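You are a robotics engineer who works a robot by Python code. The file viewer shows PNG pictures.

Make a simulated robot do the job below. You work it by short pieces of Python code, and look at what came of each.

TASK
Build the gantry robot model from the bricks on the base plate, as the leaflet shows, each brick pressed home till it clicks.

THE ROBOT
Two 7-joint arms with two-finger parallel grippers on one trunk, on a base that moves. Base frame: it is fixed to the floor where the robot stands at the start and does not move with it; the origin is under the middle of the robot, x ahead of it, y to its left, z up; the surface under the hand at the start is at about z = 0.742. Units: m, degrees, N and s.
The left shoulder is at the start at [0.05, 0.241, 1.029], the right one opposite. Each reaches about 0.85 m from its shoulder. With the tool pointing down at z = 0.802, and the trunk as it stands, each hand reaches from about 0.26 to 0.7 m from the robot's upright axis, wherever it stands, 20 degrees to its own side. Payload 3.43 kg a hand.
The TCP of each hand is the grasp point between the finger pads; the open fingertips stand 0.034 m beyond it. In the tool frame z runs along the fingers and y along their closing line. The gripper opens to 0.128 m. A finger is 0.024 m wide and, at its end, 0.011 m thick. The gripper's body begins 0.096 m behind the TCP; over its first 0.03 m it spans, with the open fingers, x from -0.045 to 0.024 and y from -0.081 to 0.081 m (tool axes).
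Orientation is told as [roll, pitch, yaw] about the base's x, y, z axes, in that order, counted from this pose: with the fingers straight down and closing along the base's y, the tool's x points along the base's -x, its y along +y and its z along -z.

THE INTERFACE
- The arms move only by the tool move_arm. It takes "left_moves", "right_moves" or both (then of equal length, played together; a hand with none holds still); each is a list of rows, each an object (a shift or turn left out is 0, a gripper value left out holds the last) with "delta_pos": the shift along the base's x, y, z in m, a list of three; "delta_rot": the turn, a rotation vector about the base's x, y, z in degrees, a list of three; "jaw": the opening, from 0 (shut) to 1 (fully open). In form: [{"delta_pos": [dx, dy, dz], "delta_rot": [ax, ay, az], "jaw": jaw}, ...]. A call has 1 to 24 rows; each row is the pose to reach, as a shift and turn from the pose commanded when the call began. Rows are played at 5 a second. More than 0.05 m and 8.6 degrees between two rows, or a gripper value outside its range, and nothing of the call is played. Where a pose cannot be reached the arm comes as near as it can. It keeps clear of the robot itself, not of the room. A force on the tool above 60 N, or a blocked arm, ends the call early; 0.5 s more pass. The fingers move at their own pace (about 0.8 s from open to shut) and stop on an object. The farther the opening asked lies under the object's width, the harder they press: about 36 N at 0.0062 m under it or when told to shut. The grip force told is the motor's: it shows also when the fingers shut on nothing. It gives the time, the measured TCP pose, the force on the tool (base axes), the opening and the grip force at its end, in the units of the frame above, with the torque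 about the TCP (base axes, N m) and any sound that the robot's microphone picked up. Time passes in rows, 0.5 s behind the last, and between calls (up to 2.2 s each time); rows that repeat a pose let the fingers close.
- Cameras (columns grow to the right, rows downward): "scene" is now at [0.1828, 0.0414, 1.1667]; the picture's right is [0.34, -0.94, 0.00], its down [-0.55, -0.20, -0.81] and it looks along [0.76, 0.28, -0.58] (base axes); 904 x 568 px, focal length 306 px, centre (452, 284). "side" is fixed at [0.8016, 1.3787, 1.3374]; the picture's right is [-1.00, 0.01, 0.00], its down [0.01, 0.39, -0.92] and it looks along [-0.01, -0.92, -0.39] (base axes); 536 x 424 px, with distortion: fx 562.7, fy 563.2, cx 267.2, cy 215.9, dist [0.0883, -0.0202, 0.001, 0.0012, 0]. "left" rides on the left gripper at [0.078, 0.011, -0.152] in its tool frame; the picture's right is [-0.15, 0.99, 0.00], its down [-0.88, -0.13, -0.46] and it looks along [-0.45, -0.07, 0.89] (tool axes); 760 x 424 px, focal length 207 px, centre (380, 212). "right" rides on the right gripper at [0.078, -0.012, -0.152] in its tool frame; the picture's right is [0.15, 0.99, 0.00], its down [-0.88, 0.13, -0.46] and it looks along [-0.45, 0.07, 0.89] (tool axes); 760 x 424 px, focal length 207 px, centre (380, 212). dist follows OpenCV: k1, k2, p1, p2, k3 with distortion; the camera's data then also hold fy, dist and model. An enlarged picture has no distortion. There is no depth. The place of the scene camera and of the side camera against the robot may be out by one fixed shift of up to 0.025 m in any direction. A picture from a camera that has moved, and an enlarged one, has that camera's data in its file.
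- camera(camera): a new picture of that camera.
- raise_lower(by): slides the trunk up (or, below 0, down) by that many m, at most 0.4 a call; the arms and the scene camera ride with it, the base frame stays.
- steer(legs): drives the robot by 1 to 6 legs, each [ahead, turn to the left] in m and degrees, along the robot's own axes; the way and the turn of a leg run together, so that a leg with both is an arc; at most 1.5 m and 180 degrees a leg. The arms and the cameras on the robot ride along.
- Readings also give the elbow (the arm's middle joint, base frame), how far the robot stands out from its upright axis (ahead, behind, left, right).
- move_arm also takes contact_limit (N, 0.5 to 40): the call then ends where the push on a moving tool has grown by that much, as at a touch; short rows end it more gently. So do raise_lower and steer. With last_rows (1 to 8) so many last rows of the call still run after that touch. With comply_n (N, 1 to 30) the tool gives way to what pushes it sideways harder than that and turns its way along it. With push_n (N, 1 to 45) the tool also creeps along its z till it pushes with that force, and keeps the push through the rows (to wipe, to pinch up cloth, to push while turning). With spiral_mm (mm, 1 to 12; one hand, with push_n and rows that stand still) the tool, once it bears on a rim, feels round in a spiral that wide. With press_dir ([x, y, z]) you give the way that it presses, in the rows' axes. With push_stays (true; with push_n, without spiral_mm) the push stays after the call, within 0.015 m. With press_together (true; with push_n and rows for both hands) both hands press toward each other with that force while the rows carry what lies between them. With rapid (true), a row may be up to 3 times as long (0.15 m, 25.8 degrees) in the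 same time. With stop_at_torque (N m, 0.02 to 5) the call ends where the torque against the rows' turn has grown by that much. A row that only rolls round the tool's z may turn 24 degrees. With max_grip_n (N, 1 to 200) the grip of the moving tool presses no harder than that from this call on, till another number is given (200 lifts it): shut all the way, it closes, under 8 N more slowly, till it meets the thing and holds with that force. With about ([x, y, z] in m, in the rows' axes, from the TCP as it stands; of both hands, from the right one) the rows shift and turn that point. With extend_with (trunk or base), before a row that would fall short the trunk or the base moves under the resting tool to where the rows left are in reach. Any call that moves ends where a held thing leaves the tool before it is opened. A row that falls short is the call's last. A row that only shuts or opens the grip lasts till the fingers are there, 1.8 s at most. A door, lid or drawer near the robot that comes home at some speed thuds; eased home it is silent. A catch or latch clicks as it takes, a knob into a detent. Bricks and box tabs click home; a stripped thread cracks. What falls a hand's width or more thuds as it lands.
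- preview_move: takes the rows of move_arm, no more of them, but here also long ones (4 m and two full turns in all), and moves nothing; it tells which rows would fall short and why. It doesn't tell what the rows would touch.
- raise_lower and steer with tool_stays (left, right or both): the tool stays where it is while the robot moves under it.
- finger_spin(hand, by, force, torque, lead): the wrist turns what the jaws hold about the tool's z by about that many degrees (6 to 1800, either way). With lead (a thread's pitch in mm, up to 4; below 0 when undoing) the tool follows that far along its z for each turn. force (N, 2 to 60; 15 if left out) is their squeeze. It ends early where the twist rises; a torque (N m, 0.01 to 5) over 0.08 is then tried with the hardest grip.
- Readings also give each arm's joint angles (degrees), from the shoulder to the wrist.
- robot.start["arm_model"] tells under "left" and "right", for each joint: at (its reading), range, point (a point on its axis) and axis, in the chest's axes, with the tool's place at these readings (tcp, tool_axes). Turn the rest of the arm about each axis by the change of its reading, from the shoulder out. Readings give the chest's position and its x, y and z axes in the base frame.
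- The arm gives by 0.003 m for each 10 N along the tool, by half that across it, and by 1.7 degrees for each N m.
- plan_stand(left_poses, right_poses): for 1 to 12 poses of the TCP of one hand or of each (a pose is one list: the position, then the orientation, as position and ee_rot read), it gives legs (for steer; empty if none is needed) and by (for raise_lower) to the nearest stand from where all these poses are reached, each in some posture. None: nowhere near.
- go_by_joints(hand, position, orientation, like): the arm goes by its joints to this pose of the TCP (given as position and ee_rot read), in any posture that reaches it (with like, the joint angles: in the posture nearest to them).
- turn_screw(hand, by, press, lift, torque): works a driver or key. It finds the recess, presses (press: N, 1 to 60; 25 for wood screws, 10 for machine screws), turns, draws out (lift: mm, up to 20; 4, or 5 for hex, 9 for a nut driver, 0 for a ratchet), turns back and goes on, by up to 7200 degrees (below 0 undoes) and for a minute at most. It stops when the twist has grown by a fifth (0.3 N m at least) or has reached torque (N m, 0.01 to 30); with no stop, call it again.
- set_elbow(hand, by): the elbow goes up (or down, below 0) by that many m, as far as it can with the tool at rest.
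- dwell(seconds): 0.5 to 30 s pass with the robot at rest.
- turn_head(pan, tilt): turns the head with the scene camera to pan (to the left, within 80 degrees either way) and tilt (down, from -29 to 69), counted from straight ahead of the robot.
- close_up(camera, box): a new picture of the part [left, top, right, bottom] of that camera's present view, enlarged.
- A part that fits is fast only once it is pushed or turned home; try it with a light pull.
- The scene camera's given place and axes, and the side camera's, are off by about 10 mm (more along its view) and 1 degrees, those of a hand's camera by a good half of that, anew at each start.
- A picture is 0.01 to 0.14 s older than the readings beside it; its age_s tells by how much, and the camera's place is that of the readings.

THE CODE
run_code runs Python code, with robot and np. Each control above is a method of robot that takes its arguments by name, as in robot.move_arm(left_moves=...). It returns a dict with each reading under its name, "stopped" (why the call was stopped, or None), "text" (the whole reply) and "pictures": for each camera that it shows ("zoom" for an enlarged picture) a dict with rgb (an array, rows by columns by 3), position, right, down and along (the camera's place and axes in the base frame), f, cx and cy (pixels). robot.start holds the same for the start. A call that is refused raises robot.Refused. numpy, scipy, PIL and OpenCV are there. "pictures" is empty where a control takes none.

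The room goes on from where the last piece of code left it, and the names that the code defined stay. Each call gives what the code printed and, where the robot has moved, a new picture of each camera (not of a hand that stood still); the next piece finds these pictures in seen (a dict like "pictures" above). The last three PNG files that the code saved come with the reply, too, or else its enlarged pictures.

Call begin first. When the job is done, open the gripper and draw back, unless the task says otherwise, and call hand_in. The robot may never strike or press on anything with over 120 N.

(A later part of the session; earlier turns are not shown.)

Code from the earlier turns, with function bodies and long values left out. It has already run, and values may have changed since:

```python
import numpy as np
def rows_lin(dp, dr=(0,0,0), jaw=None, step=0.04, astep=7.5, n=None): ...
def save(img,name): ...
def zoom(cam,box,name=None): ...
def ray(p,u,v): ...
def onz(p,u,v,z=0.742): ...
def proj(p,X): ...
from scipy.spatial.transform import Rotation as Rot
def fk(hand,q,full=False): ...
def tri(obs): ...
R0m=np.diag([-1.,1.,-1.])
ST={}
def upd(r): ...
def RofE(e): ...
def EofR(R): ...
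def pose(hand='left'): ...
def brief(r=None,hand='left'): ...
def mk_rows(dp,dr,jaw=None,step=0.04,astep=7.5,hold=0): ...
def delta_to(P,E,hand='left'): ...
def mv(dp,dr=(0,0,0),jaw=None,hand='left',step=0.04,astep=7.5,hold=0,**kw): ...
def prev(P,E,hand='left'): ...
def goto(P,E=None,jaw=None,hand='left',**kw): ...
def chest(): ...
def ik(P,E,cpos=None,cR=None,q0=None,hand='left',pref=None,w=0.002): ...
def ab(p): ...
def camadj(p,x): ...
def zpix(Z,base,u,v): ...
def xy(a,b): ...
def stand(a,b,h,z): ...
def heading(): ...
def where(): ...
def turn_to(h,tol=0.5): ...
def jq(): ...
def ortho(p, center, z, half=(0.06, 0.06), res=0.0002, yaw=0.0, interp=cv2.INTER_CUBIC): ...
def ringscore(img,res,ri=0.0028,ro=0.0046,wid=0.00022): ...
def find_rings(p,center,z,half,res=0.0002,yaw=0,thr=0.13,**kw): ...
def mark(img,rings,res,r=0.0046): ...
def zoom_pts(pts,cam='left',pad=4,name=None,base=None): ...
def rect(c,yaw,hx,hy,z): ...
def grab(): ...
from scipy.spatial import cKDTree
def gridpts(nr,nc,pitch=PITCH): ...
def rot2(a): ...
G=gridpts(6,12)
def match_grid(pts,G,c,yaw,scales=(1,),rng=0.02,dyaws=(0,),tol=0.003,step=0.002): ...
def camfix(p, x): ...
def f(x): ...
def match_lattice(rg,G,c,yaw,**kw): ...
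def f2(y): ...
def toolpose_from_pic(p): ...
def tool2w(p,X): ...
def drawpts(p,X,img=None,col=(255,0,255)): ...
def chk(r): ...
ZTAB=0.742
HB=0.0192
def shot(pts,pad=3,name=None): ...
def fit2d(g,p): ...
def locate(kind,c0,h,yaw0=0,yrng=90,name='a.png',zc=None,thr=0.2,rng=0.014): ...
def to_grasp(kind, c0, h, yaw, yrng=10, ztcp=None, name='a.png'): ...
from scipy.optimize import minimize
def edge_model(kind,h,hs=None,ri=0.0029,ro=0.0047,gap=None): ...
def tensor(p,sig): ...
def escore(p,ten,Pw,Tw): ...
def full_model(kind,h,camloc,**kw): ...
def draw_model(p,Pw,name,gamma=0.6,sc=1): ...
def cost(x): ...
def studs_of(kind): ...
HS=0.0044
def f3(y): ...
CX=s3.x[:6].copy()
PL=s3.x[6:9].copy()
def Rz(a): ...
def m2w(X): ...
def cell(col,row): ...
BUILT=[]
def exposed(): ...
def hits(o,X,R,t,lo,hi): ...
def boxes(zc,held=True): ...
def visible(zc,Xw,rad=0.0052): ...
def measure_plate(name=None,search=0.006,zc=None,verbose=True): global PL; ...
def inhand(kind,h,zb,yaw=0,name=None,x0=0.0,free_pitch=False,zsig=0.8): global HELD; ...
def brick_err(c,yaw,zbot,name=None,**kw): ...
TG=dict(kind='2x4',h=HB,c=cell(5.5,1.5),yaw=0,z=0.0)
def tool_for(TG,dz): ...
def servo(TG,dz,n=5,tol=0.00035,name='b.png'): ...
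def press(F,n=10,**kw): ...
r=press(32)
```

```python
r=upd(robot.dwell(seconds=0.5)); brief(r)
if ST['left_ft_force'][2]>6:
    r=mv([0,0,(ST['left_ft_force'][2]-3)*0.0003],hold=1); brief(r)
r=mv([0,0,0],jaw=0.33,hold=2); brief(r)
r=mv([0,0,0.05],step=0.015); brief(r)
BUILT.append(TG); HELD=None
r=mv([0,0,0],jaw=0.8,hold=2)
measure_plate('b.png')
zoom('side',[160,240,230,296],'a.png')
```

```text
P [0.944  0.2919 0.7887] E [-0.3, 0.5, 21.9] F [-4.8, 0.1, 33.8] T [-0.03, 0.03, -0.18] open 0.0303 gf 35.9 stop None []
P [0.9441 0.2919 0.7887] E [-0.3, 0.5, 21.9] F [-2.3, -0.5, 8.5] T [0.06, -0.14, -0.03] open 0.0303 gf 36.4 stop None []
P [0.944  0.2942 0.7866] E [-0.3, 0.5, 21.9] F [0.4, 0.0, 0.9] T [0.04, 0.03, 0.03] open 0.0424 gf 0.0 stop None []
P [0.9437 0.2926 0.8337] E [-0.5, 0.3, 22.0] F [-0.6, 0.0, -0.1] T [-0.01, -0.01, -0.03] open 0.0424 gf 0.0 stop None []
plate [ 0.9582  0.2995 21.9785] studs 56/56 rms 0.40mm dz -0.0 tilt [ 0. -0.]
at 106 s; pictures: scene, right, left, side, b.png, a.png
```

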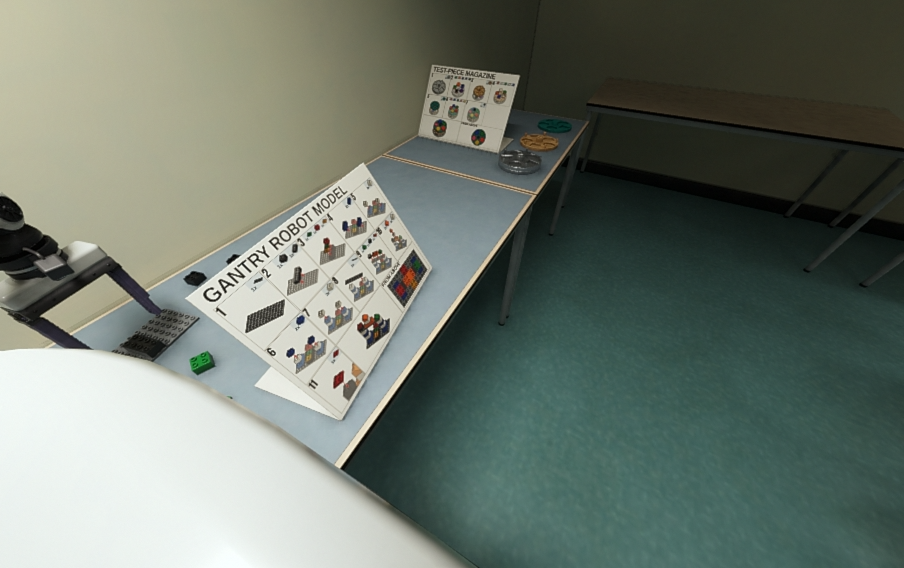

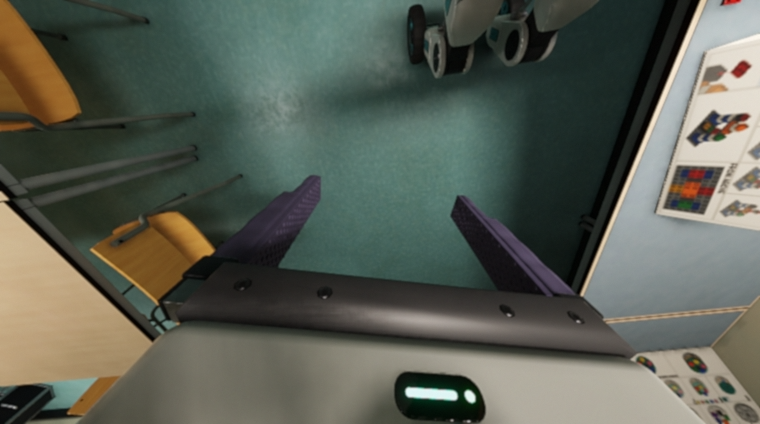

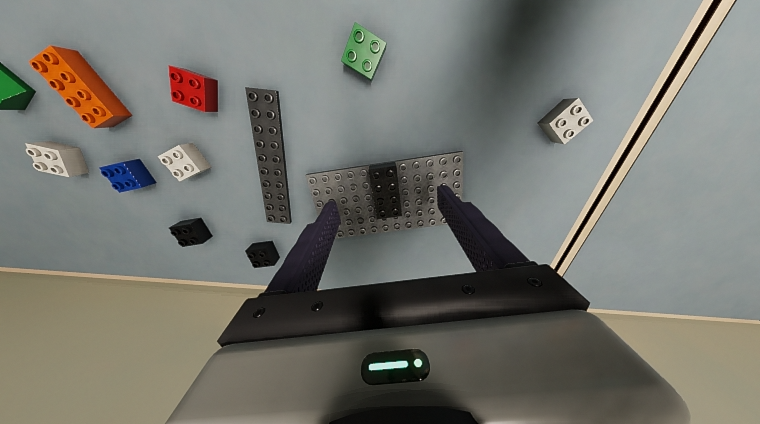

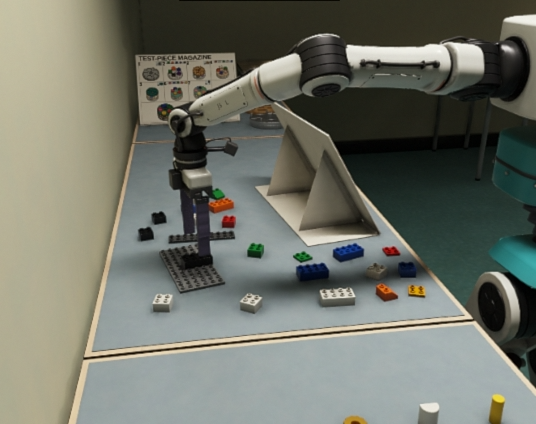

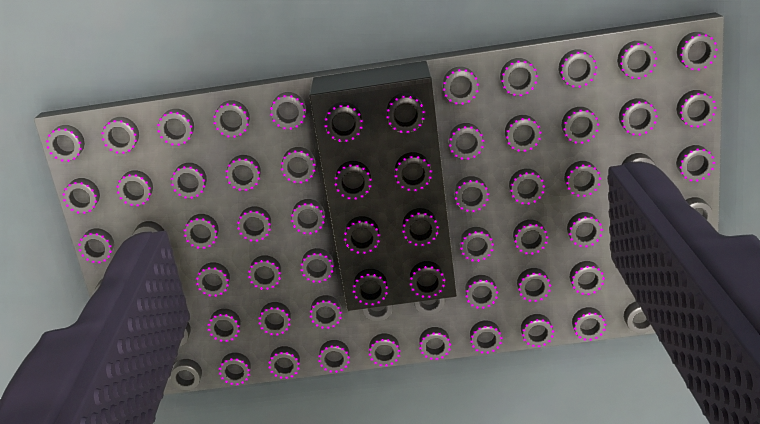

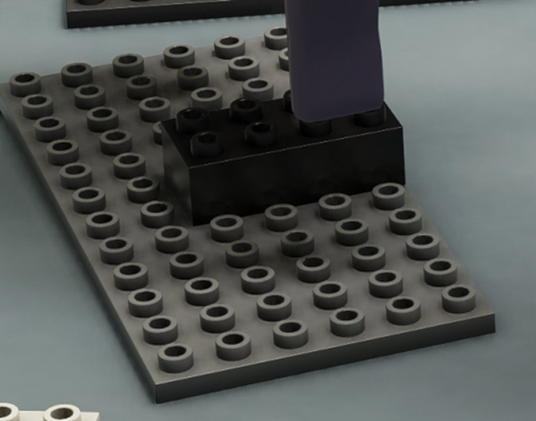

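```python
def check_built(b,zc=None,name=None):
    zc=zc or measure_plate.last; R,t=zc['plate']; Rb=R@Rz(b['yaw']); tb=R@np.r_[b['c'],b['z']]+t
    cl=Rb.T@(zc['position']-tb); Pm,Tm,W,L=full_model(b['kind'],b['h'],cl,ri=0.003,ro=0.0046); W=W*(L!=5)
    pxmm=zc['f']/200; ten=tensor(zc,0.2*pxmm)
    def pts(x): return (Pm+x/1000)@Rb.T+tb,Tm@Rb.T
    cost=lambda x:-(escore(zc,ten,*pts(x))*W).sum()/W.sum()
    zs=np.arange(-4,4.01,0.25); cs=[cost(np.array([0,0,z])) for z in zs]
    print('height off by %.2f mm, score %.2f'%(zs[np.argmin(cs)],-min(cs)))
    if name: draw_model(zc,pts(np.zeros(3))[0][W>0],name)
check_built(BUILT[0],name='a.png')
Lf=camfix(seen['left'],CX)
POS={}
for n,(u,v,z) in dict(k2=(260,253,.765),k1=(186,231,.765),w5=(178,161,.765),b22b=(121,177,.765),w4=(45,158,.765),red=(188,84,.765),o24=(72,82,.765),long=(268,157,.752),g22=(364,48,.765),w2=(572,119,.765)).items():
    POS[n]=onz(Lf,u,v,z)[:2]; print(n,POS[n],ab(POS[n]))
zc=shot([[1.11,0.17,0.75],[1.11,-0.05,0.75],[0.84,0.17,0.75],[0.84,-0.05,0.75]])
save(ortho(zc,[0.98,0.07],0.763,(0.15,0.14),0.0004),'b.png')
```

```text
height off by 0.25 mm, score 0.34
k2 [1.069  0.1461] [ 0.5935 -0.4291]
k1 [1.0554 0.0524] [ 0.5674 -0.52  ]
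w5 [0.9606 0.0586] [ 0.4743 -0.501 ]
b22b [ 0.9957 -0.0088] [ 0.4999 -0.5726]
w4 [ 0.9917 -0.0847] [ 0.4857 -0.6472]
red [0.8798 0.0813] [ 0.3973 -0.4676]
o24 [ 0.904  -0.0267] [ 0.4066 -0.5779]
long [0.9367 0.1501] [ 0.463  -0.4071]
g22 [0.8133 0.24  ] [ 0.3529 -0.3013]
w2 [0.8209 0.4576] [ 0.39   -0.0867]
at 106 s; pictures: a.png, b.png
```

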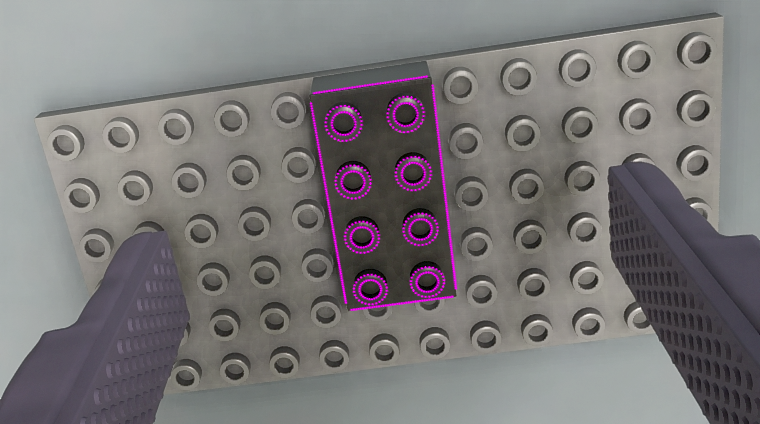

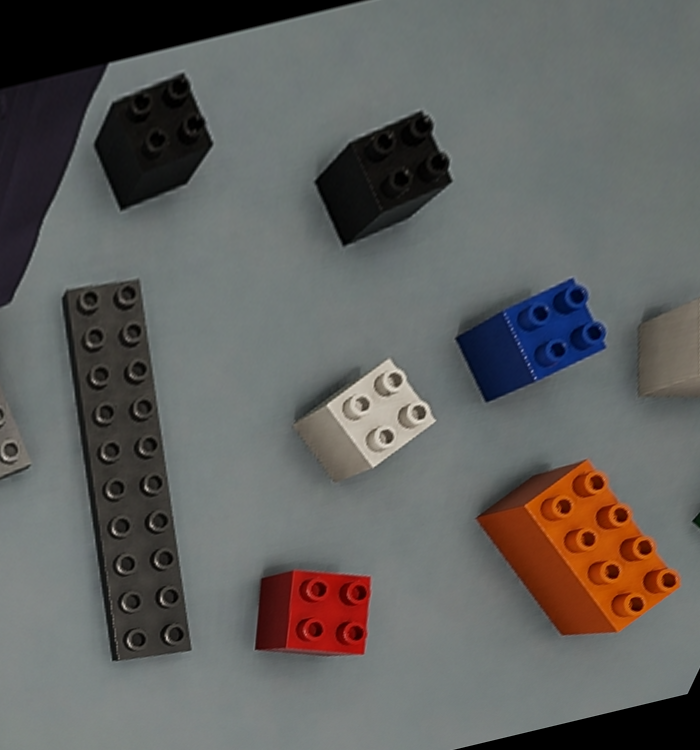

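```python
BUILT[0]['dark']=True
def exposed():
    top={}
    key=lambda g:tuple(np.round(g/0.008).astype(int))
    for g in G: top[key(g)]=0.0
    for b in BUILT:
        foot=gridpts(2,2) if b['kind']=='slope' else studs_of(b['kind'])
        for g in foot@rot2(b['yaw']).T+b['c']: top[key(g)]=None
        if not b.get('dark'):
            for g in studs_of(b['kind'])@rot2(b['yaw']).T+b['c']: top[key(g)]=b['z']+b['h']
    return np.array([[k[0]*0.008,k[1]*0.008,v+HS] for k,v in top.items() if v is not None])
LT=np.array([[0.645,0.195,1.01],[0.785,-0.215,1.01]]); LB=np.array([[0.515,0.155,0.742],[0.648,-0.255,0.742]])
LEAF=np.array([(LT[0]*(1-s)+LT[1]*s)*t+(LB[0]*(1-s)+LB[1]*s)*(1-t) for s in np.linspace(0,1,44) for t in np.linspace(0,1,30)])
LEAF=np.r_[LEAF,[np.array([0.70,0.21,0.745])*(1-s)+np.array([0.83,-0.2,0.745])*s for s in np.linspace(0,1,30)]]
LK=cKDTree(LEAF)
def clearance(q=None,cp=None,cR=None):
    if q is None: q=ST['left_joint angles']
    if cp is None: cp,cR=chest()
    p,R,pts=fk('left',q,True); W=lambda X:np.atleast_2d(X)@cR.T+cp; pts=W(pts); p=W(p)[0]; R=cR@R
    seg=lambda a,b:np.array([a+(b-a)*t for t in np.linspace(0,1,25)])
    up=LK.query(seg(pts[1],pts[3]))[0].min()-0.065; fo=LK.query(seg(pts[3],pts[5]))[0].min()-0.06
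    hand=np.array([[x,y,z] for x,y,z in[(0,-.1,-.11),(0,.1,-.11),(0.1,0.01,-.16),(-.045,0,-.12),(0,.05,0.03),(0,-.05,0.03)]])@R.T+p
    return round(min(up,fo),3),round(LK.query(hand)[0].min()-0.02,3)
def jq(): print('q',ST['left_joint angles'],'elbow',ab(np.array(ST['left_elbow'])),ST['left_elbow'][2],'leaflet gap arm/hand',clearance())
def trunk(z):
    dz=z-ST['chest position'][2]; dz=min(dz,ST['trunk travel left (down, up)'][1]-0.002)
    if abs(dz)>0.006: r=upd(robot.raise_lower(by=float(dz)))
ATGT=-0.276
def drive(b):
    cp,_=chest(); a0,b0=ab(cp); d=b0-b
    if abs(d)<0.01: return
    want=-82.2+np.clip(np.degrees(np.arctan((ATGT-a0)/d)),-1.5,1.5)
    if abs(want-heading())>0.6: upd(robot.steer(legs=[[0,float(want-heading())]]))
    aend=a0+d*np.tan(np.radians(heading()+82.2)); assert aend<-0.266,aend
    r=upd(robot.steer(legs=[[float(d),0]])); where()
    if r['stopped']: brief(r); raise RuntimeError('drive stopped')
r=goto([0.94,0.29,0.87],[0,0,22],jaw=0.42); jq()
trunk(1.22); brief(); jq()
drive(-0.29); jq()
def tiltE(yaw,t): return EofR(Rz(yaw)@Rot.from_euler('y',-t,degrees=True).as_matrix()@R0m)
for t in(20,25,30):
    E=tiltE(22,t); ax=RofE(E)[:,2]; P=np.r_[POS['k2'],0.7505]-0.034*ax
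    q,e,pts=ik(P,E,q0=np.array(ST['left_joint angles'])); print(t,E,P,q.round(),e,pts[3],clearance(q)); print(prev(P,E))
```

```text
q [62.5, 110.2, -90.8, 64.8, 110.7, -70.6, 55.3] elbow [ 0.2606 -0.0953] 1.1956 leaflet gap arm/hand (np.float64(0.194), np.float64(0.193))
P [0.9424 0.2885 0.9294] E [0.2, -0.1, 21.8] F [-0.1, -0.6, 0.0] T [-0.04, 0.01, 0.03] open 0.0536 gf 0.1 stop None []
q [64.4, 110.1, -91.9, 64.7, 109.7, -70.9, 55.5] elbow [ 0.2614 -0.0947] 1.2602 leaflet gap arm/hand (np.float64(0.24), np.float64(0.206))
robot a,b [-0.2758 -0.2912] z 1.2215 heading -81.56
q [64.4, 110.1, -91.9, 64.7, 109.7, -71.0, 55.5] elbow [ 0.2618 -0.2576] 1.263 leaflet gap arm/hand (np.float64(0.174), np.float64(0.183))
20 [  0. -20.  22.] [1.0582 0.1417 0.7824] [ -7.  58.  38.  37.  35. -66.  45.] 8.113647982104823e-07 [0.7012 0.1938 1.0676] (np.float64(0.011), np.float64(0.211))
every row is in reach
25 [ -0. -25.  22.] [1.0557 0.1407 0.7813] [ -3.  85. -52.  46. 101. -36.  69.] 2.701201278211045e-06 [0.7407 0.1859 1.1798] (np.float64(0.115), np.float64(0.192))
every row is in reach
30 [ -0. -30.  22.] [1.0532 0.1397 0.7799] [  2.  87. -60.  53.  87. -33.  86.] 1.18381735287338e-06 [0.7418 0.1852 1.1882] (np.float64(0.12), np.float64(0.173))
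every row is in reach
at 111 s; pictures: scene, right, left, side
```

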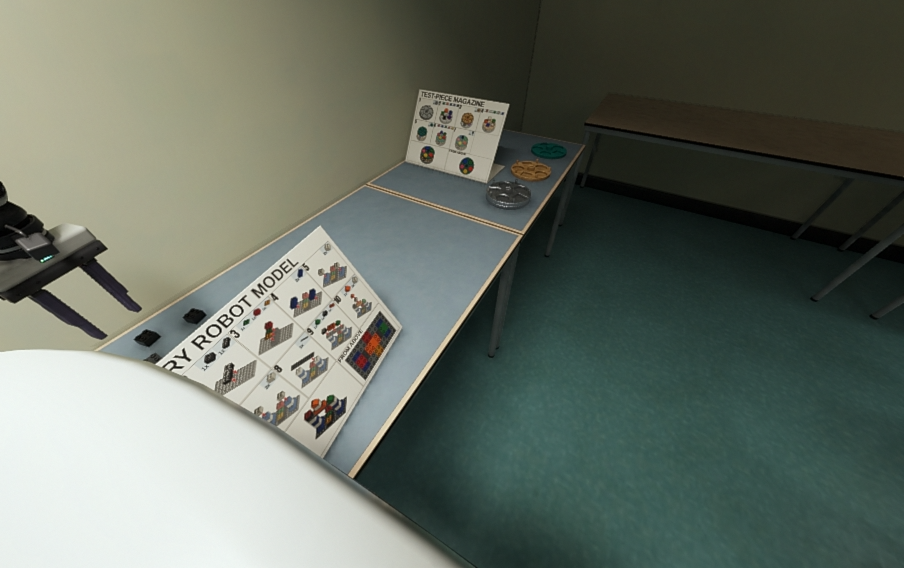

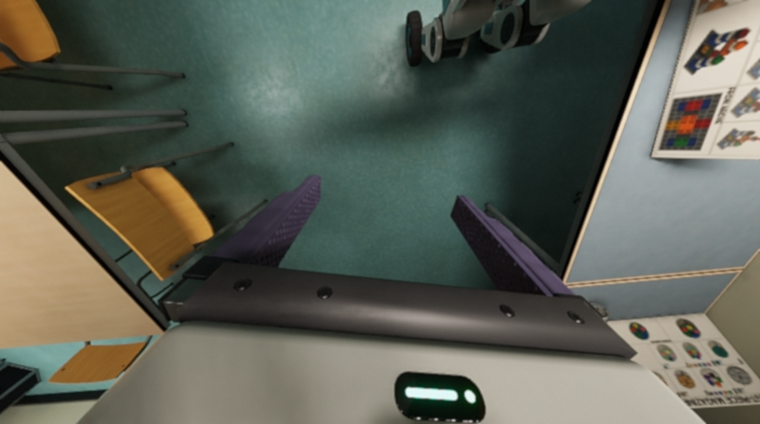

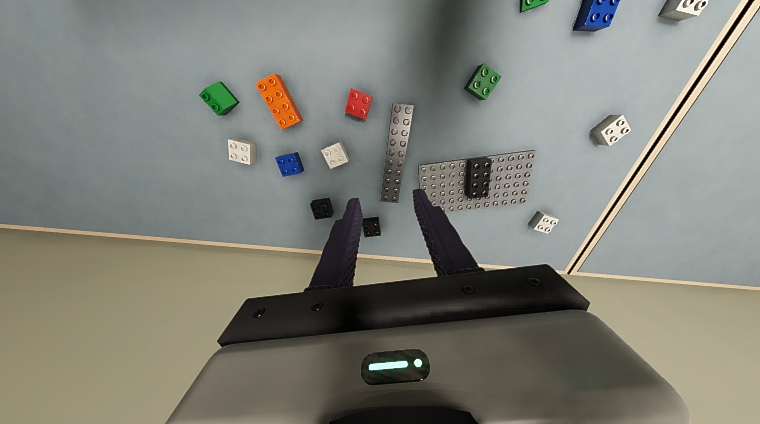

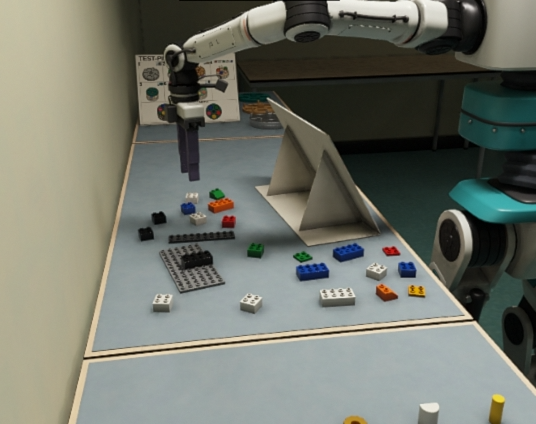

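```python
def sgoto(P,E,jaw=None,chunk=0.07,achunk=35,hold=1):
    dp,dr=delta_to(P,E); n=max(1,int(np.ceil(max(np.linalg.norm(dp)/chunk,np.linalg.norm(dr)/achunk))))
    t=prev(P,E)
    if 'every row' not in t: print(t); raise RuntimeError('not in reach')
    for i in range(n):
        r=mv(dp/n,dr/n,jaw,hold=hold if i==n-1 else 0)
        if r['stopped'] or 'out of reach' in r['text']: brief(r); raise RuntimeError('move stopped')
        g=clearance()
        if g[0]<0.075: upd(robot.set_elbow(hand='left',by=0.06)); g=clearance()
        if min(g)<0.035: jq(); raise RuntimeError('near leaflet')
    return r
E=tiltE(22,25); ax=RofE(E)[:,2]
tip=np.r_[POS['k2'],0.754]+ax*0.004
r=sgoto(tip-(0.034+0.04)*ax,E); brief(r); jq()
c,a=locate('2x2',POS['k2'],HB,22,60)
```

```text
P [1.043  0.1374 0.8175] E [-0.3, -24.8, 21.9] F [-0.3, 0.7, 0.4] T [0.0, 0.01, 0.01] open 0.0536 gf 0.1 stop None []
q [54.5, 94.5, -108.0, 58.3, 95.0, -37.5, 76.3] elbow [ 0.2756 -0.3255] 1.2194 leaflet gap arm/hand (np.float64(0.146), np.float64(0.2))
locate 2x2: c [1.0822 0.1429] yaw 22.37 n 4 res 0.04mm scale 0.9984 scores [0.48 0.47 0.49 0.48]
at 114 s; pictures: scene, left, side, a.png
```

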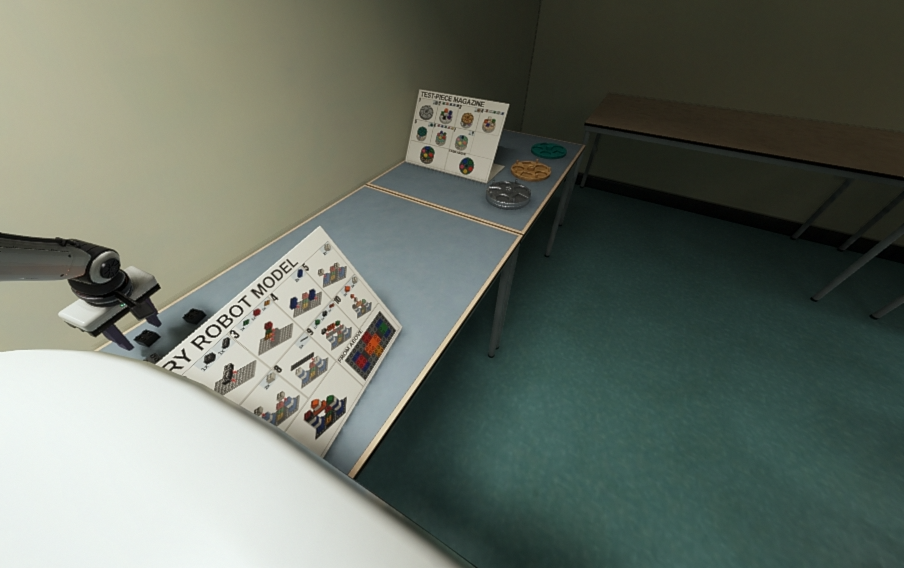

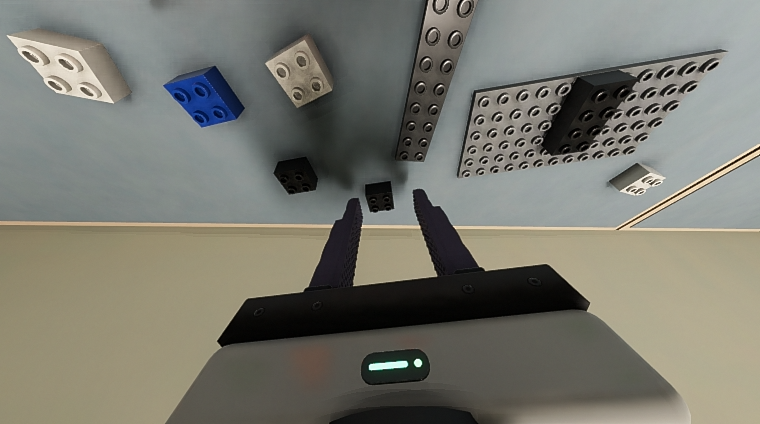

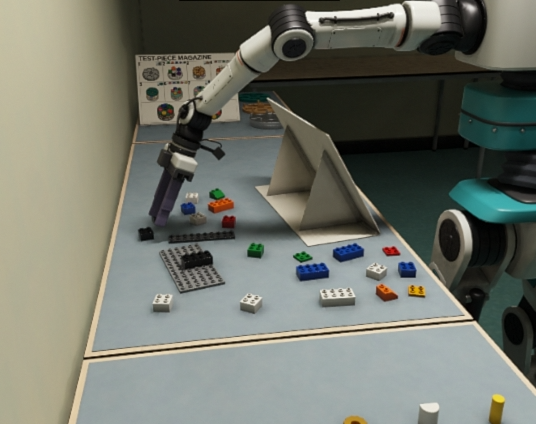

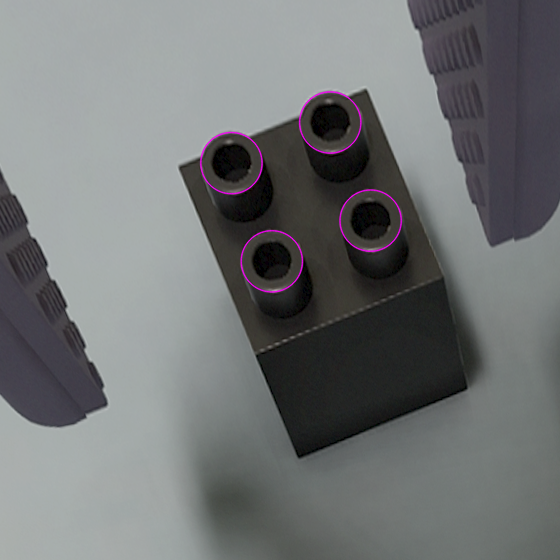

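```python
def tilt_pick(c,a,t=28):
    E=tiltE(a,t); ax=RofE(E)[:,2]
    for back in(0.022,0.0):
        L=0.042; zc=shot(rect(c,0,L,L,ZTAB+HB+HS)); c,a=locate('2x2',c,HB,a,10,'a.png',zc)
        E=tiltE(a,t); ax=RofE(E)[:,2]
        P=np.r_[c,0.7555]+ax*0.005-(0.034+back)*ax
        tt=prev(P,E)
        if 'every row' not in tt: print(tt); raise RuntimeError('reach')
        Pt,Rt=zc['tool']; dr=np.degrees(Rot.from_matrix(RofE(E)@Rt.T).as_rotvec())
        r=mv(P-Pt,dr,step=0.02 if back else 0.004,hold=1 if back else 0,**({} if back else dict(contact_limit=6))); brief(r); jq()
        if r['stopped']: raise RuntimeError('stopped')
    r=mv([0,0,0],jaw=0.0,hold=2); brief(r)
    Pg=np.array(r['left_position']); off=Pg-np.r_[c,ZTAB]
    r=mv([-0.02,0,0.06],step=0.02); brief(r)
    return a,t,Rz(-a)@off
ga,gt,goff=tilt_pick(c,a); print(goff)
```

```text
locate 2x2: c [1.0824 0.143 ] yaw 22.31 n 4 res 0.04mm scale 0.9998 scores [0.48 0.47 0.48 0.49]
P [1.0592 0.1335 0.8   ] E [0.0, -28.0, 22.2] F [0.6, 0.9, -0.6] T [0.03, -0.04, 0.02] open 0.0536 gf 0.0 stop None []
q [51.8, 88.7, -110.4, 51.3, 96.2, -34.3, 78.3] elbow [ 0.2779 -0.3522] 1.2033 leaflet gap arm/hand (np.float64(0.132), np.float64(0.198))
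locate 2x2: c [1.0828 0.1422] yaw 22.26 n 4 res 0.06mm scale 0.9995 scores [0.49 0.49 0.48 0.49]
P [1.07   0.1378 0.7808] E [0.0, -28.0, 22.2] F [0.5, 0.3, -0.4] T [0.01, -0.01, -0.01] open 0.0536 gf 0.0 stop None []
q [46.2, 83.0, -111.6, 42.2, 109.0, -31.3, 70.2] elbow [ 0.2712 -0.3701] 1.1778 leaflet gap arm/hand (np.float64(0.114), np.float64(0.193))
P [1.0701 0.1374 0.7805] E [0.0, -28.1, 22.5] F [0.2, -0.5, -0.4] T [-0.02, -0.01, -0.01] open 0.0307 gf 35.6 stop None []
P [1.0499 0.1371 0.84  ] E [0.0, -28.1, 22.5] F [0.3, -1.1, 0.8] T [-0.01, 0.01, 0.0] open 0.0307 gf 36.2 stop None []
[-0.0136  0.0004  0.0385]
at 119 s; pictures: scene, left, side, a.png
```

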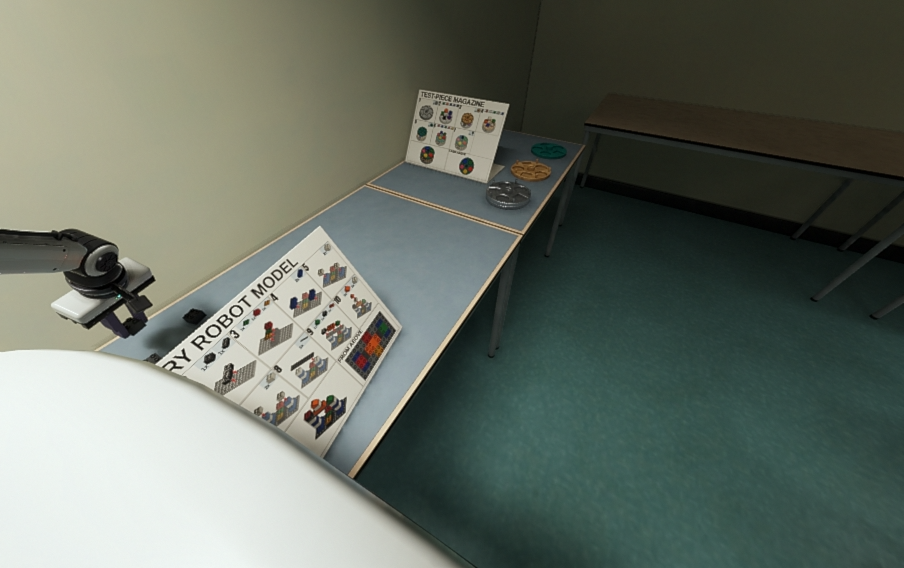

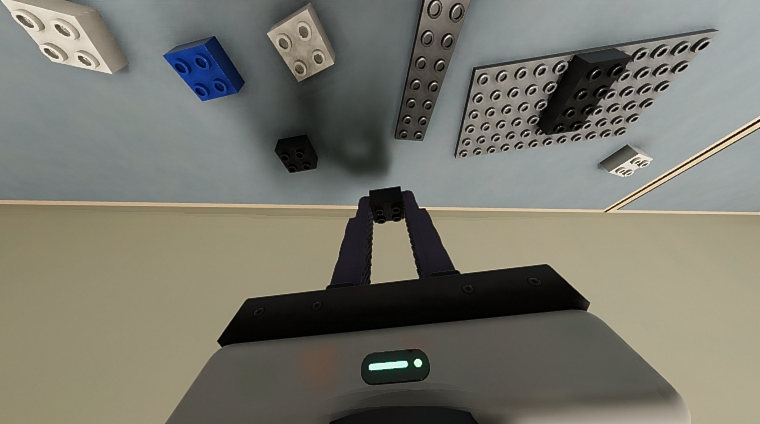

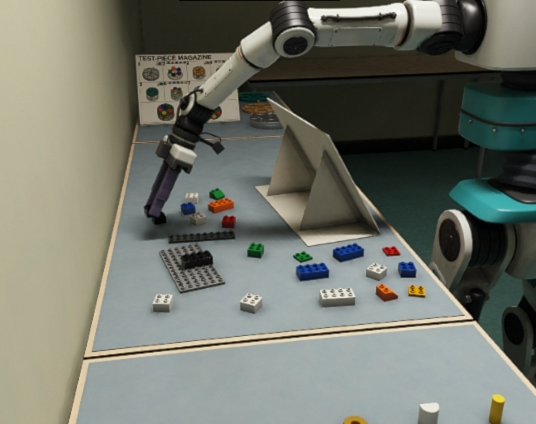

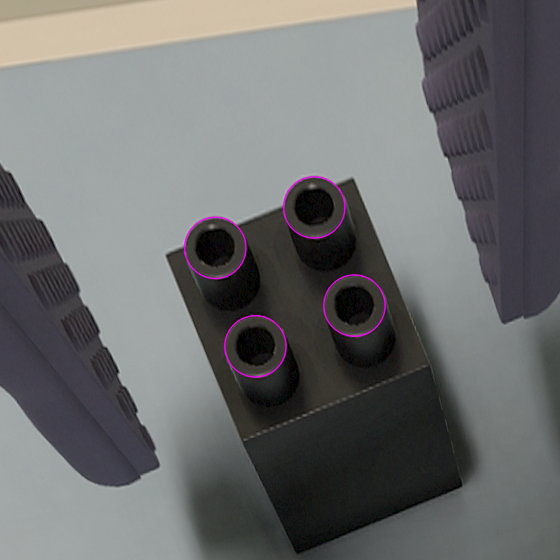

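```python
r=sgoto([0.99,0.15,0.87],tiltE(22,gt)); jq()
drive(-0.11); jq()
SP=np.array([0.912,0.485])
def tilt_put(SP,yaw,t,off):
    E=tiltE(yaw,t); P=np.r_[SP,ZTAB]+Rz(yaw)@off
    r=sgoto(P+[0,0,0.07],E); jq()
    r=sgoto(P+[0,0,0.008],E); brief(r); jq()
    r=mv([0,0,-0.013],step=0.001,contact_limit=3); brief(r)
    r=mv([0,0,0],jaw=0.42,hold=2); brief(r)
    r=mv([-0.01,0,0.05],step=0.015); brief(r)
tilt_put(SP,22,gt,goff)
r=sgoto([SP[0],SP[1],0.83],[0,0,22]); jq()
trunk(1.16) if False else None
```

```text
q [61.3, 109.6, -104.2, 83.9, 70.5, -47.1, 95.1] elbow [ 0.2665 -0.2587] 1.2645 leaflet gap arm/hand (np.float64(0.15), np.float64(0.136))
robot a,b [-0.275  -0.1048] z 1.2272 heading -82.13
q [61.2, 109.5, -104.2, 83.8, 70.6, -47.0, 95.0] elbow [ 0.2622 -0.0763] 1.2636 leaflet gap arm/hand (np.float64(0.185), np.float64(0.17))
q [60.7, 127.2, -123.1, 96.5, 56.7, -28.2, 103.9] elbow [0.2215 0.0041] 1.3047 leaflet gap arm/hand (np.float64(0.233), np.float64(0.243))
P [0.8978 0.479  0.7913] E [0.0, -28.3, 21.8] F [-1.1, -0.1, -0.6] T [-0.03, -0.02, 0.03] open 0.0307 gf 35.9 stop None []
q [73.2, 120.5, -137.2, 89.5, 46.6, -27.3, 113.8] elbow [ 0.2393 -0.0126] 1.2569 leaflet gap arm/hand (np.float64(0.224), np.float64(0.241))
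P [0.8997 0.4786 0.7772] E [0.0, -28.4, 21.8] F [0.2, -0.9, 1.5] T [0.06, -0.07, 0.03] open 0.0307 gf 35.6 stop None []
P [0.8996 0.4788 0.777 ] E [0.1, -28.3, 22.4] F [-0.4, 0.1, -0.4] T [-0.01, 0.0, -0.01] open 0.0533 gf 0.1 stop None []
P [0.8912 0.4789 0.8281] E [0.1, -28.3, 22.4] F [-0.3, -0.6, 0.5] T [0.02, 0.03, 0.02] open 0.0533 gf 0.1 stop None []
q [82.6, 119.9, -129.9, 59.5, 121.4, -54.1, 31.7] elbow [ 0.2413 -0.0136] 1.2327 leaflet gap arm/hand (np.float64(0.266), np.float64(0.292))
at 133 s; pictures: scene, right, left, side
```

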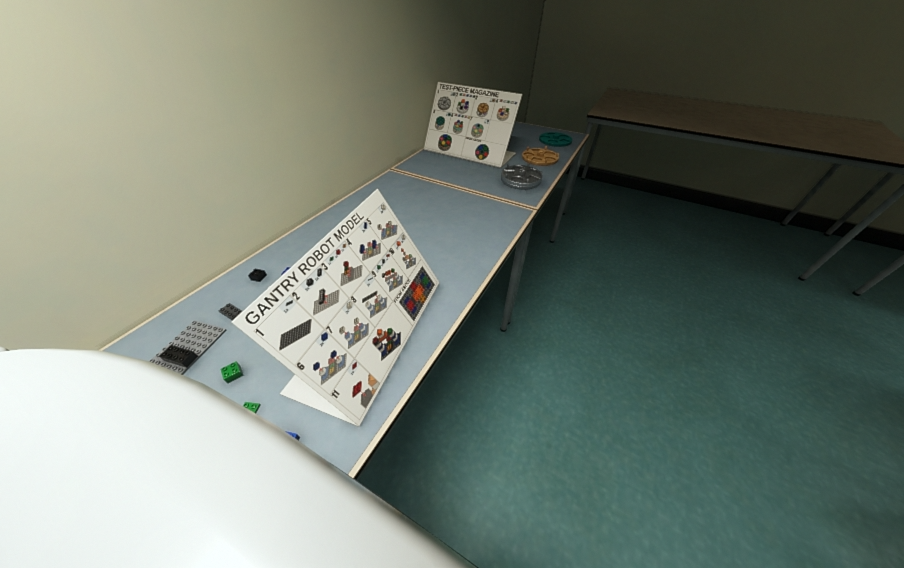

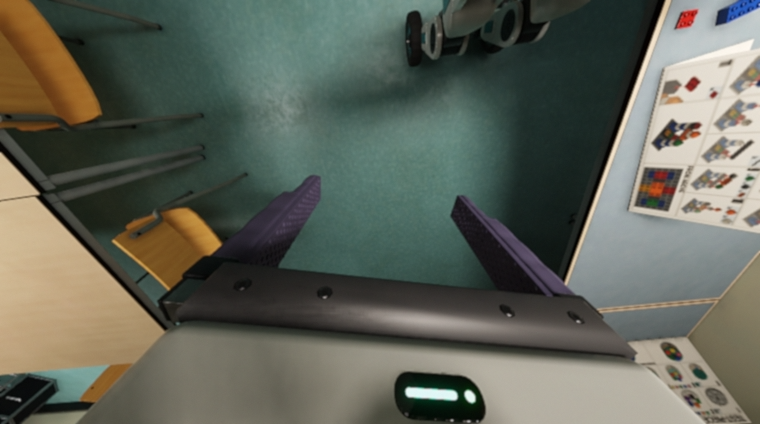

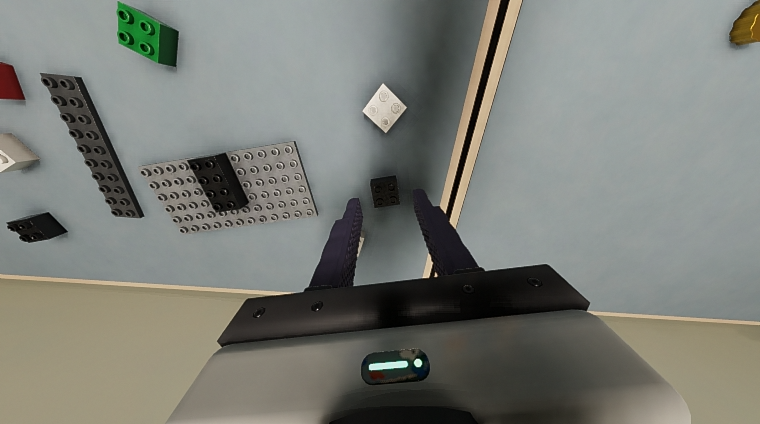

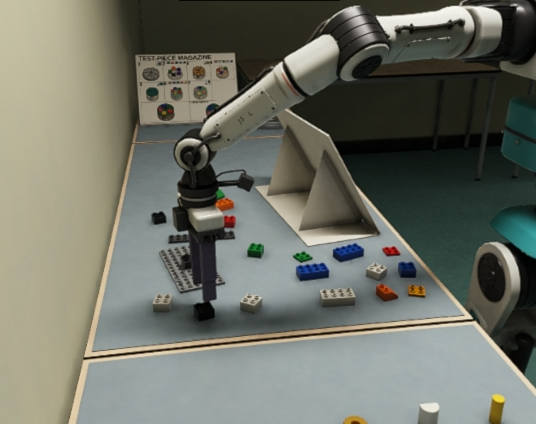

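```python
def pick(kind,c0,h,yaw,tip=0.0063,jaw=0.40,yrng=30,lift=0.05,byaw=0,x0=0.0):
    """yaw: the tool's yaw; byaw: brick's yaw in the tool"""
    global HELD
    HELD=None; zg=ZTAB+0.034+tip; c=np.array(c0[:2]); a=yaw+byaw
    for k,zt in enumerate((ZTAB+h+HS+0.034+0.005,zg)):
        L=np.abs(studs_of(kind)).max()+0.034
        zc=shot(rect(c,a,L,0.042,ZTAB+h+HS)); c,a=locate(kind,c,h,a,yrng if k==0 else 8,'a.png',zc)
        P,R=zc['tool']; z=0.5*(P[2]+ST['left_position'][2]); E=[0,0,a-byaw]
        dr=np.degrees(Rot.from_matrix(RofE(E)@R.T).as_rotvec()); cg=c+rot2(a-byaw)@[x0,0]; dp=np.array([cg[0]-P[0],cg[1]-P[1],zt-z])
        if k==0:
            t=prev(np.r_[cg,zg],E)
            if 'every row' not in t: print(t); raise RuntimeError('reach')
            r=mv(dp,dr,jaw=jaw,step=0.02,hold=2)
        else:
            if np.linalg.norm(dr)<0.45: dr=np.zeros(3)
            if np.hypot(*dp[:2])>0.003: mv([dp[0],dp[1],0],dr,hold=1); dp[:2]=0; dr=np.zeros(3)
            r=mv(dp,dr,step=0.004 if tip>0.003 else 0.002,contact_limit=5)
        if r['stopped']:
            brief(r)
            if not(k==1 and r['left_position'][2]<zg+0.0012): raise RuntimeError('stopped on the way down')
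            mv([0,0,0.0006])
    zz=[ST['left_position'][2]]
    r=mv([0,0,0],jaw=0.0,hold=2); brief(r); zz.append(r['left_position'][2])
    if not 0.027<r['left_opening']<0.033: raise RuntimeError('odd opening')
    zz.append(toolpose_from_pic(robot.camera(camera='left')['pictures']['left'])[0][2])
    zb=np.mean(zz+[zg])-ZTAB
    r=mv([0,0,lift],step=0.02,hold=1); brief(r); jq()
    return inhand(kind,h,zb,yaw=byaw,name='c.png',x0=x0)
trunk(1.16) if False else None
r=mv([0,0,0.04]); trunk(1.16); brief(); 
r=sgoto([SP[0],SP[1],0.82],[0,0,22])
x=pick('2x2',SP,HB,22)
```

```text
P [0.9105 0.4869 0.803 ] E [0.0, 0.1, 21.9] F [-0.3, 0.0, 0.0] T [0.02, -0.04, -0.02] open 0.0533 gf 0.2 stop None []
locate 2x2: c [0.9117 0.4848] yaw 24.43 n 4 res 1.16mm scale 0.9632 scores [0.33 0.35 0.38 0.35]
locate 2x2: c [0.9099 0.4847] yaw 24.54 n 4 res 1.20mm scale 0.9606 scores [0.34 0.33 0.37 0.36]
P [0.9109 0.484  0.7832] E [-0.4, -0.1, 24.4] F [-0.5, -0.3, 0.1] T [-0.01, -0.03, 0.04] open 0.0306 gf 36.1 stop None []
P [0.9127 0.4836 0.8309] E [-0.4, -0.1, 24.3] F [-0.1, -0.6, -0.3] T [0.01, -0.01, 0.0] open 0.0306 gf 35.3 stop None []
q [70.7, 125.5, -113.6, 66.4, 119.7, -60.1, 36.8] elbow [0.2272 0.0055] 1.2086 leaflet gap arm/hand (np.float64(0.238), np.float64(0.289))
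in hand x,y,z(mm),yaw,pitch [-1.64 -0.25 41.31  1.37 -0.3 ] score 0.42
at 141 s; pictures: scene, right, left, side, a.png, c.png
```

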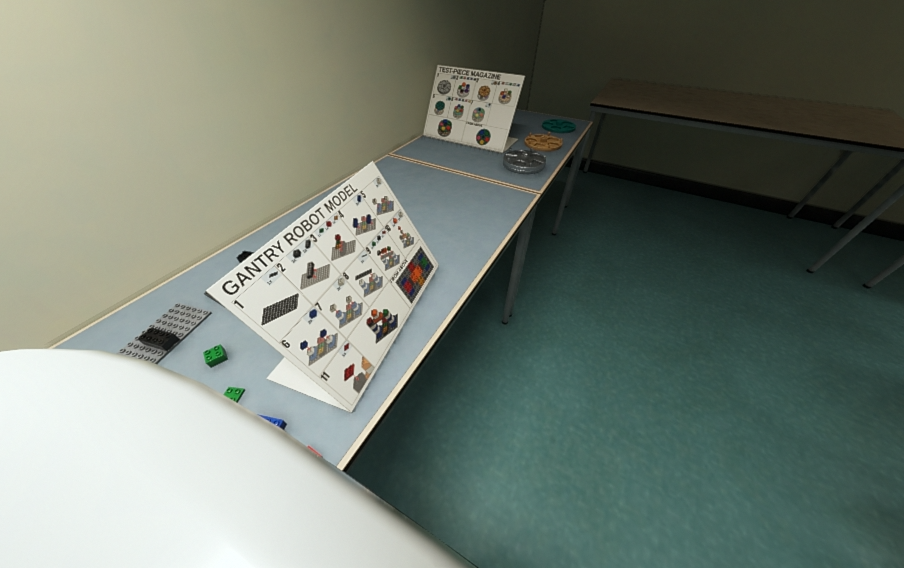

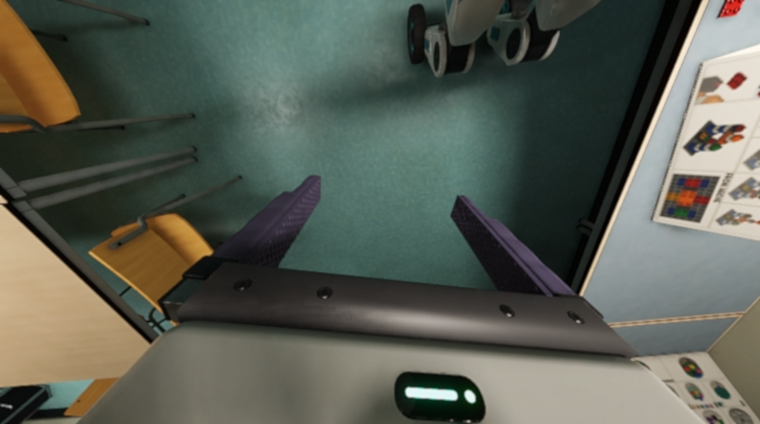

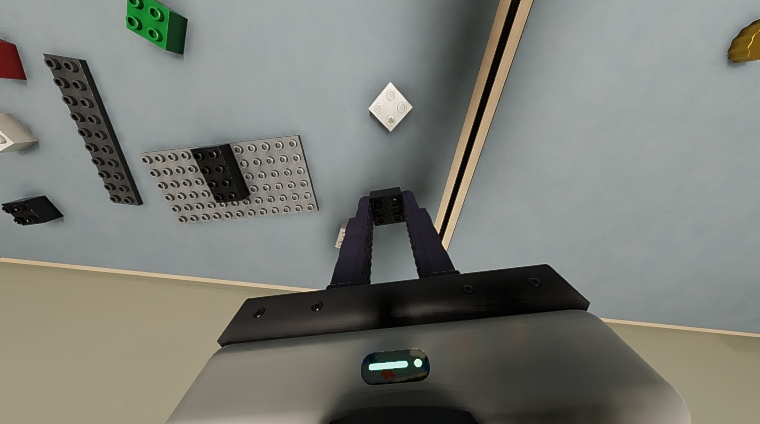

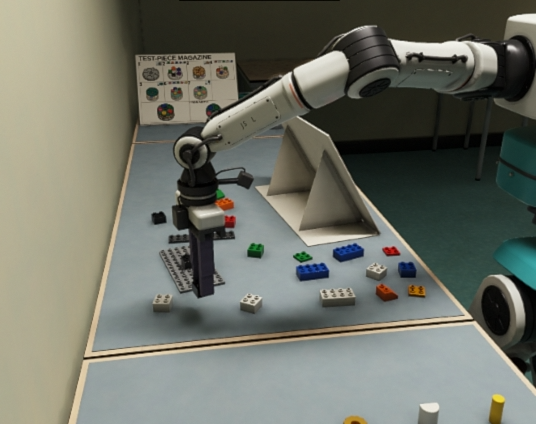

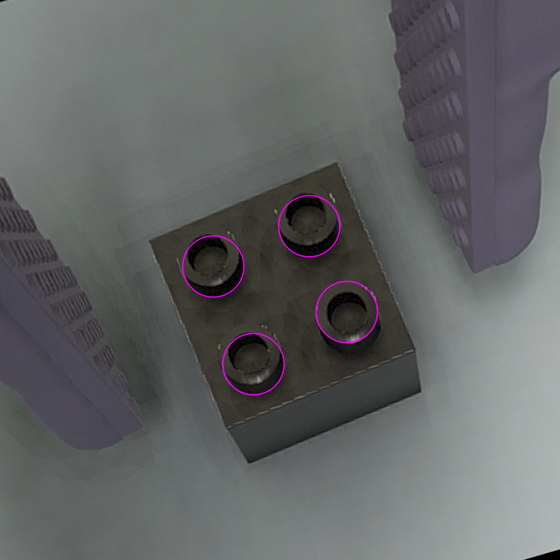

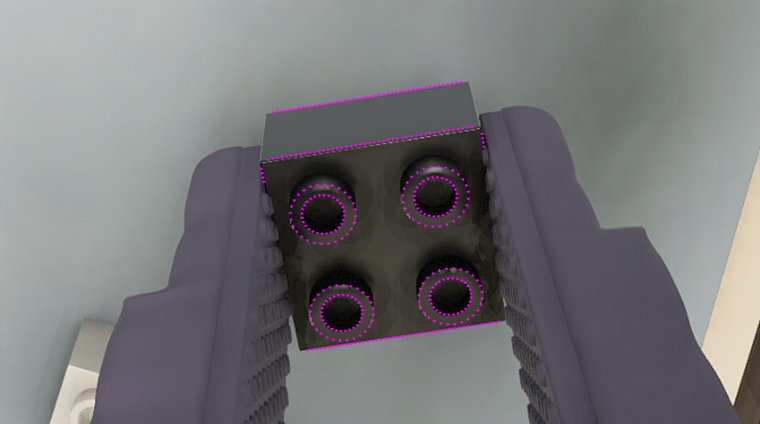

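```python
_locate0=locate
def locate(kind,c0,h,yaw0=0,yrng=90,name='a.png',zc=None,thr=0.2,rng=0.014):
    L=np.abs(studs_of(kind)).max()+0.034
    if zc is None: zc=shot(rect(c0,0,L,L,ZTAB+h+HS))
    import io,contextlib
    with contextlib.redirect_stdout(io.StringIO()): c,a=_locate0(kind,c0,h,yaw0,yrng,None,zc,thr,rng)
    cl=Rz(-a)@(zc['position']-np.r_[c,ZTAB]); Pm,Tm,W,Lb=full_model(kind,h,cl,ri=0.003,ro=0.0046)
    def pts(x): return Pm@Rz(x[3]).T+np.array([x[0],x[1],x[2]])/1000,Tm@Rz(x[3]).T
    x=np.array([c[0]*1000,c[1]*1000,ZTAB*1000,a]); pxmm=zc['f']/200
    cost=lambda x:-(escore(zc,ten,*pts(x))*W).sum()/W.sum()+0.002*((x[2]-ZTAB*1000)/0.6)**2
    ten=tensor(zc,0.3*pxmm); best=(1e9,)
    for dx in np.arange(-2,2.1,0.5):
        for dy in np.arange(-2,2.1,0.5):
            for da in((-3,-1.5,0,1.5,3) if kind in('2x2','slope') else (0,)):
                y=x+[dx,dy,0,da]; cc=cost(y)
                if cc<best[0]: best=(cc,y)
    x=best[1]
    for sg in(0.3,0.16):
        ten=tensor(zc,sg*pxmm); o=minimize(cost,x,method='Nelder-Mead',options=dict(xatol=0.02,fatol=1e-5,initial_simplex=np.vstack([x,x+np.eye(4)*0.4]))); x=o.x
    print('locate',kind,x.round(1),'score %.2f'%-o.fun)
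    if name: draw_model(zc,pts(x)[0],name)
    return x[:2]/1000,x[3]
def approach(TG,dzsafe=0.035,off=None,dzoff=None):
    off=np.zeros(2) if off is None else np.array(off)
    T2=dict(TG,c=TG['c']+off)
    P,E=tool_for(T2,dzsafe); zc=max(P[2],ST['left_position'][2])
    if zc>ST['left_position'][2]+0.005: mv([0,0,zc-ST['left_position'][2]])
    sgoto([P[0],P[1],zc],E)
    if zc-P[2]>0.004: sgoto(P,E)
    jq()
    servo(T2,dzoff if dzoff else min(dzsafe,0.016),n=3 if dzoff else 1,tol=0.0007)
    if dzoff:
        r=mv([0,0,0.007-dzoff],step=0.003,contact_limit=3)
        if r['stopped']: brief(r); raise RuntimeError('touched early')
    ok=servo(TG,0.0065,n=5); brief(); return ok
def touch(TG):
    r=mv([0,0,-0.008],step=0.0008,contact_limit=4); brief(r)
    dp,dr,e,rv=brick_err(TG['c'],TG['yaw'],TG['z'],'b.png'); return e
def unload():
    for i in range(4):
        r=upd(robot.dwell(seconds=0.5)); F=np.array(r.get('left_mean force',r['left_ft_force']))
        if F[2]<3.5: break
        mv([F[0]*0.00012,F[1]*0.00012,(F[2]-1.5)*0.00034],hold=1)
    print('unloaded',F)
def seat(TG,forces=(22,33,43)):
    clicked=False
    for F in forces:
        r=press(F,8); clicked=clicked or 'click' in r['text']
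        dp,dr,e,rv=brick_err(TG['c'],TG['yaw'],TG['z'],'b.png',verbose=False)
        if clicked or r['stopped']: break
    unload(); return clicked,e
def release(TG,jaw=0.33,up=0.045):
    global HELD
    r=mv([0,0,0],jaw=jaw,hold=2); brief(r)
    r=mv([0,0,0.012],step=0.003,contact_limit=5); 
    if r['stopped']: brief(r); raise RuntimeError('caught on the way up')
    r=mv([0,0,up-0.012],step=0.02,hold=1); brief(r)
    BUILT.append(TG); HELD=None
    mv([0,0,0],jaw=0.7,hold=2)
    measure_plate('b.png'); check_built(TG)
def sidelook(name='a.png',box=(140,200,250,300)): return zoom('side',box,name)
TG=dict(kind='2x2',h=HB,c=cell(5.5,4.5),yaw=0,z=0.0,dark=True)
ok=approach(TG,0.04,off=[0.0016,0],dzoff=0.028); print(ok)
e=touch(TG); sidelook()
```

```text
q [69.9, 96.2, -106.0, 39.0, 120.9, -70.5, 40.0] elbow [ 0.2763 -0.1341] 1.1627 leaflet gap arm/hand (np.float64(0.17), np.float64(0.245))
plate [ 0.9586  0.3    22.0815] studs 57/57 rms 0.37mm dz -0.5 tilt [-0.02 -0.11]
   brick err (model frame, mm) [ -0.09  -3.29 -15.78] rot [-0.32 -0.27 -0.34]
   brick err (model frame, mm) [-0.09  1.34  0.21] rot [-0.27  0.35  0.16]
   brick err (model frame, mm) [0.78 0.27 0.48] rot [-0.28  0.26  0.2 ]
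   brick err (model frame, mm) [ 0.76  0.18 -0.53] rot [-0.32  0.29  0.19]
plate [ 0.9584  0.2994 22.0398] studs 54/54 rms 0.39mm dz 0.4 tilt [ 0.07 -0.03]
   brick err (model frame, mm) [-0.41  0.17 -0.72] rot [-0.26  0.32  0.18]
   brick err (model frame, mm) [-0.66 -0.17 -0.69] rot [-0.28  0.26  0.2 ]
   brick err (model frame, mm) [-0.2  -0.29  0.43] rot [-0.06 -0.19  0.11]
   brick err (model frame, mm) [-0.03 -0.05  0.58] rot [-0.11 -0.13  0.11]
P [0.9868 0.3106 0.7956] E [0.1, 0.4, 20.5] F [0.0, -0.7, 0.0] T [-0.04, -0.01, 0.01] open 0.0304 gf 35.9 stop None []
True
P [0.9866 0.3097 0.7935] E [0.1, 0.3, 20.7] F [0.1, -0.8, -0.8] T [0.02, -0.01, 0.04] open 0.0304 gf 35.8 stop stopped in row 7 (left hand): the force on the tool changed by as much as was asked; the commanded pose now lies on the row's line, as far along as the tool got ["stopped in row 7 (left hand): the force on the tool changed by as much as was asked; the commanded pose now lies on the row's line, as far along as the tool got"]
plate [ 0.9582  0.2991 21.9411] studs 54/54 rms 0.51mm dz 0.4 tilt [ 0.11 -0.19]
   brick err (model frame, mm) [-0.31  0.01 -3.37] rot [-0.14 -0.28  0.  ]
at 152 s; pictures: scene, left, side, b.png, a.png
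```

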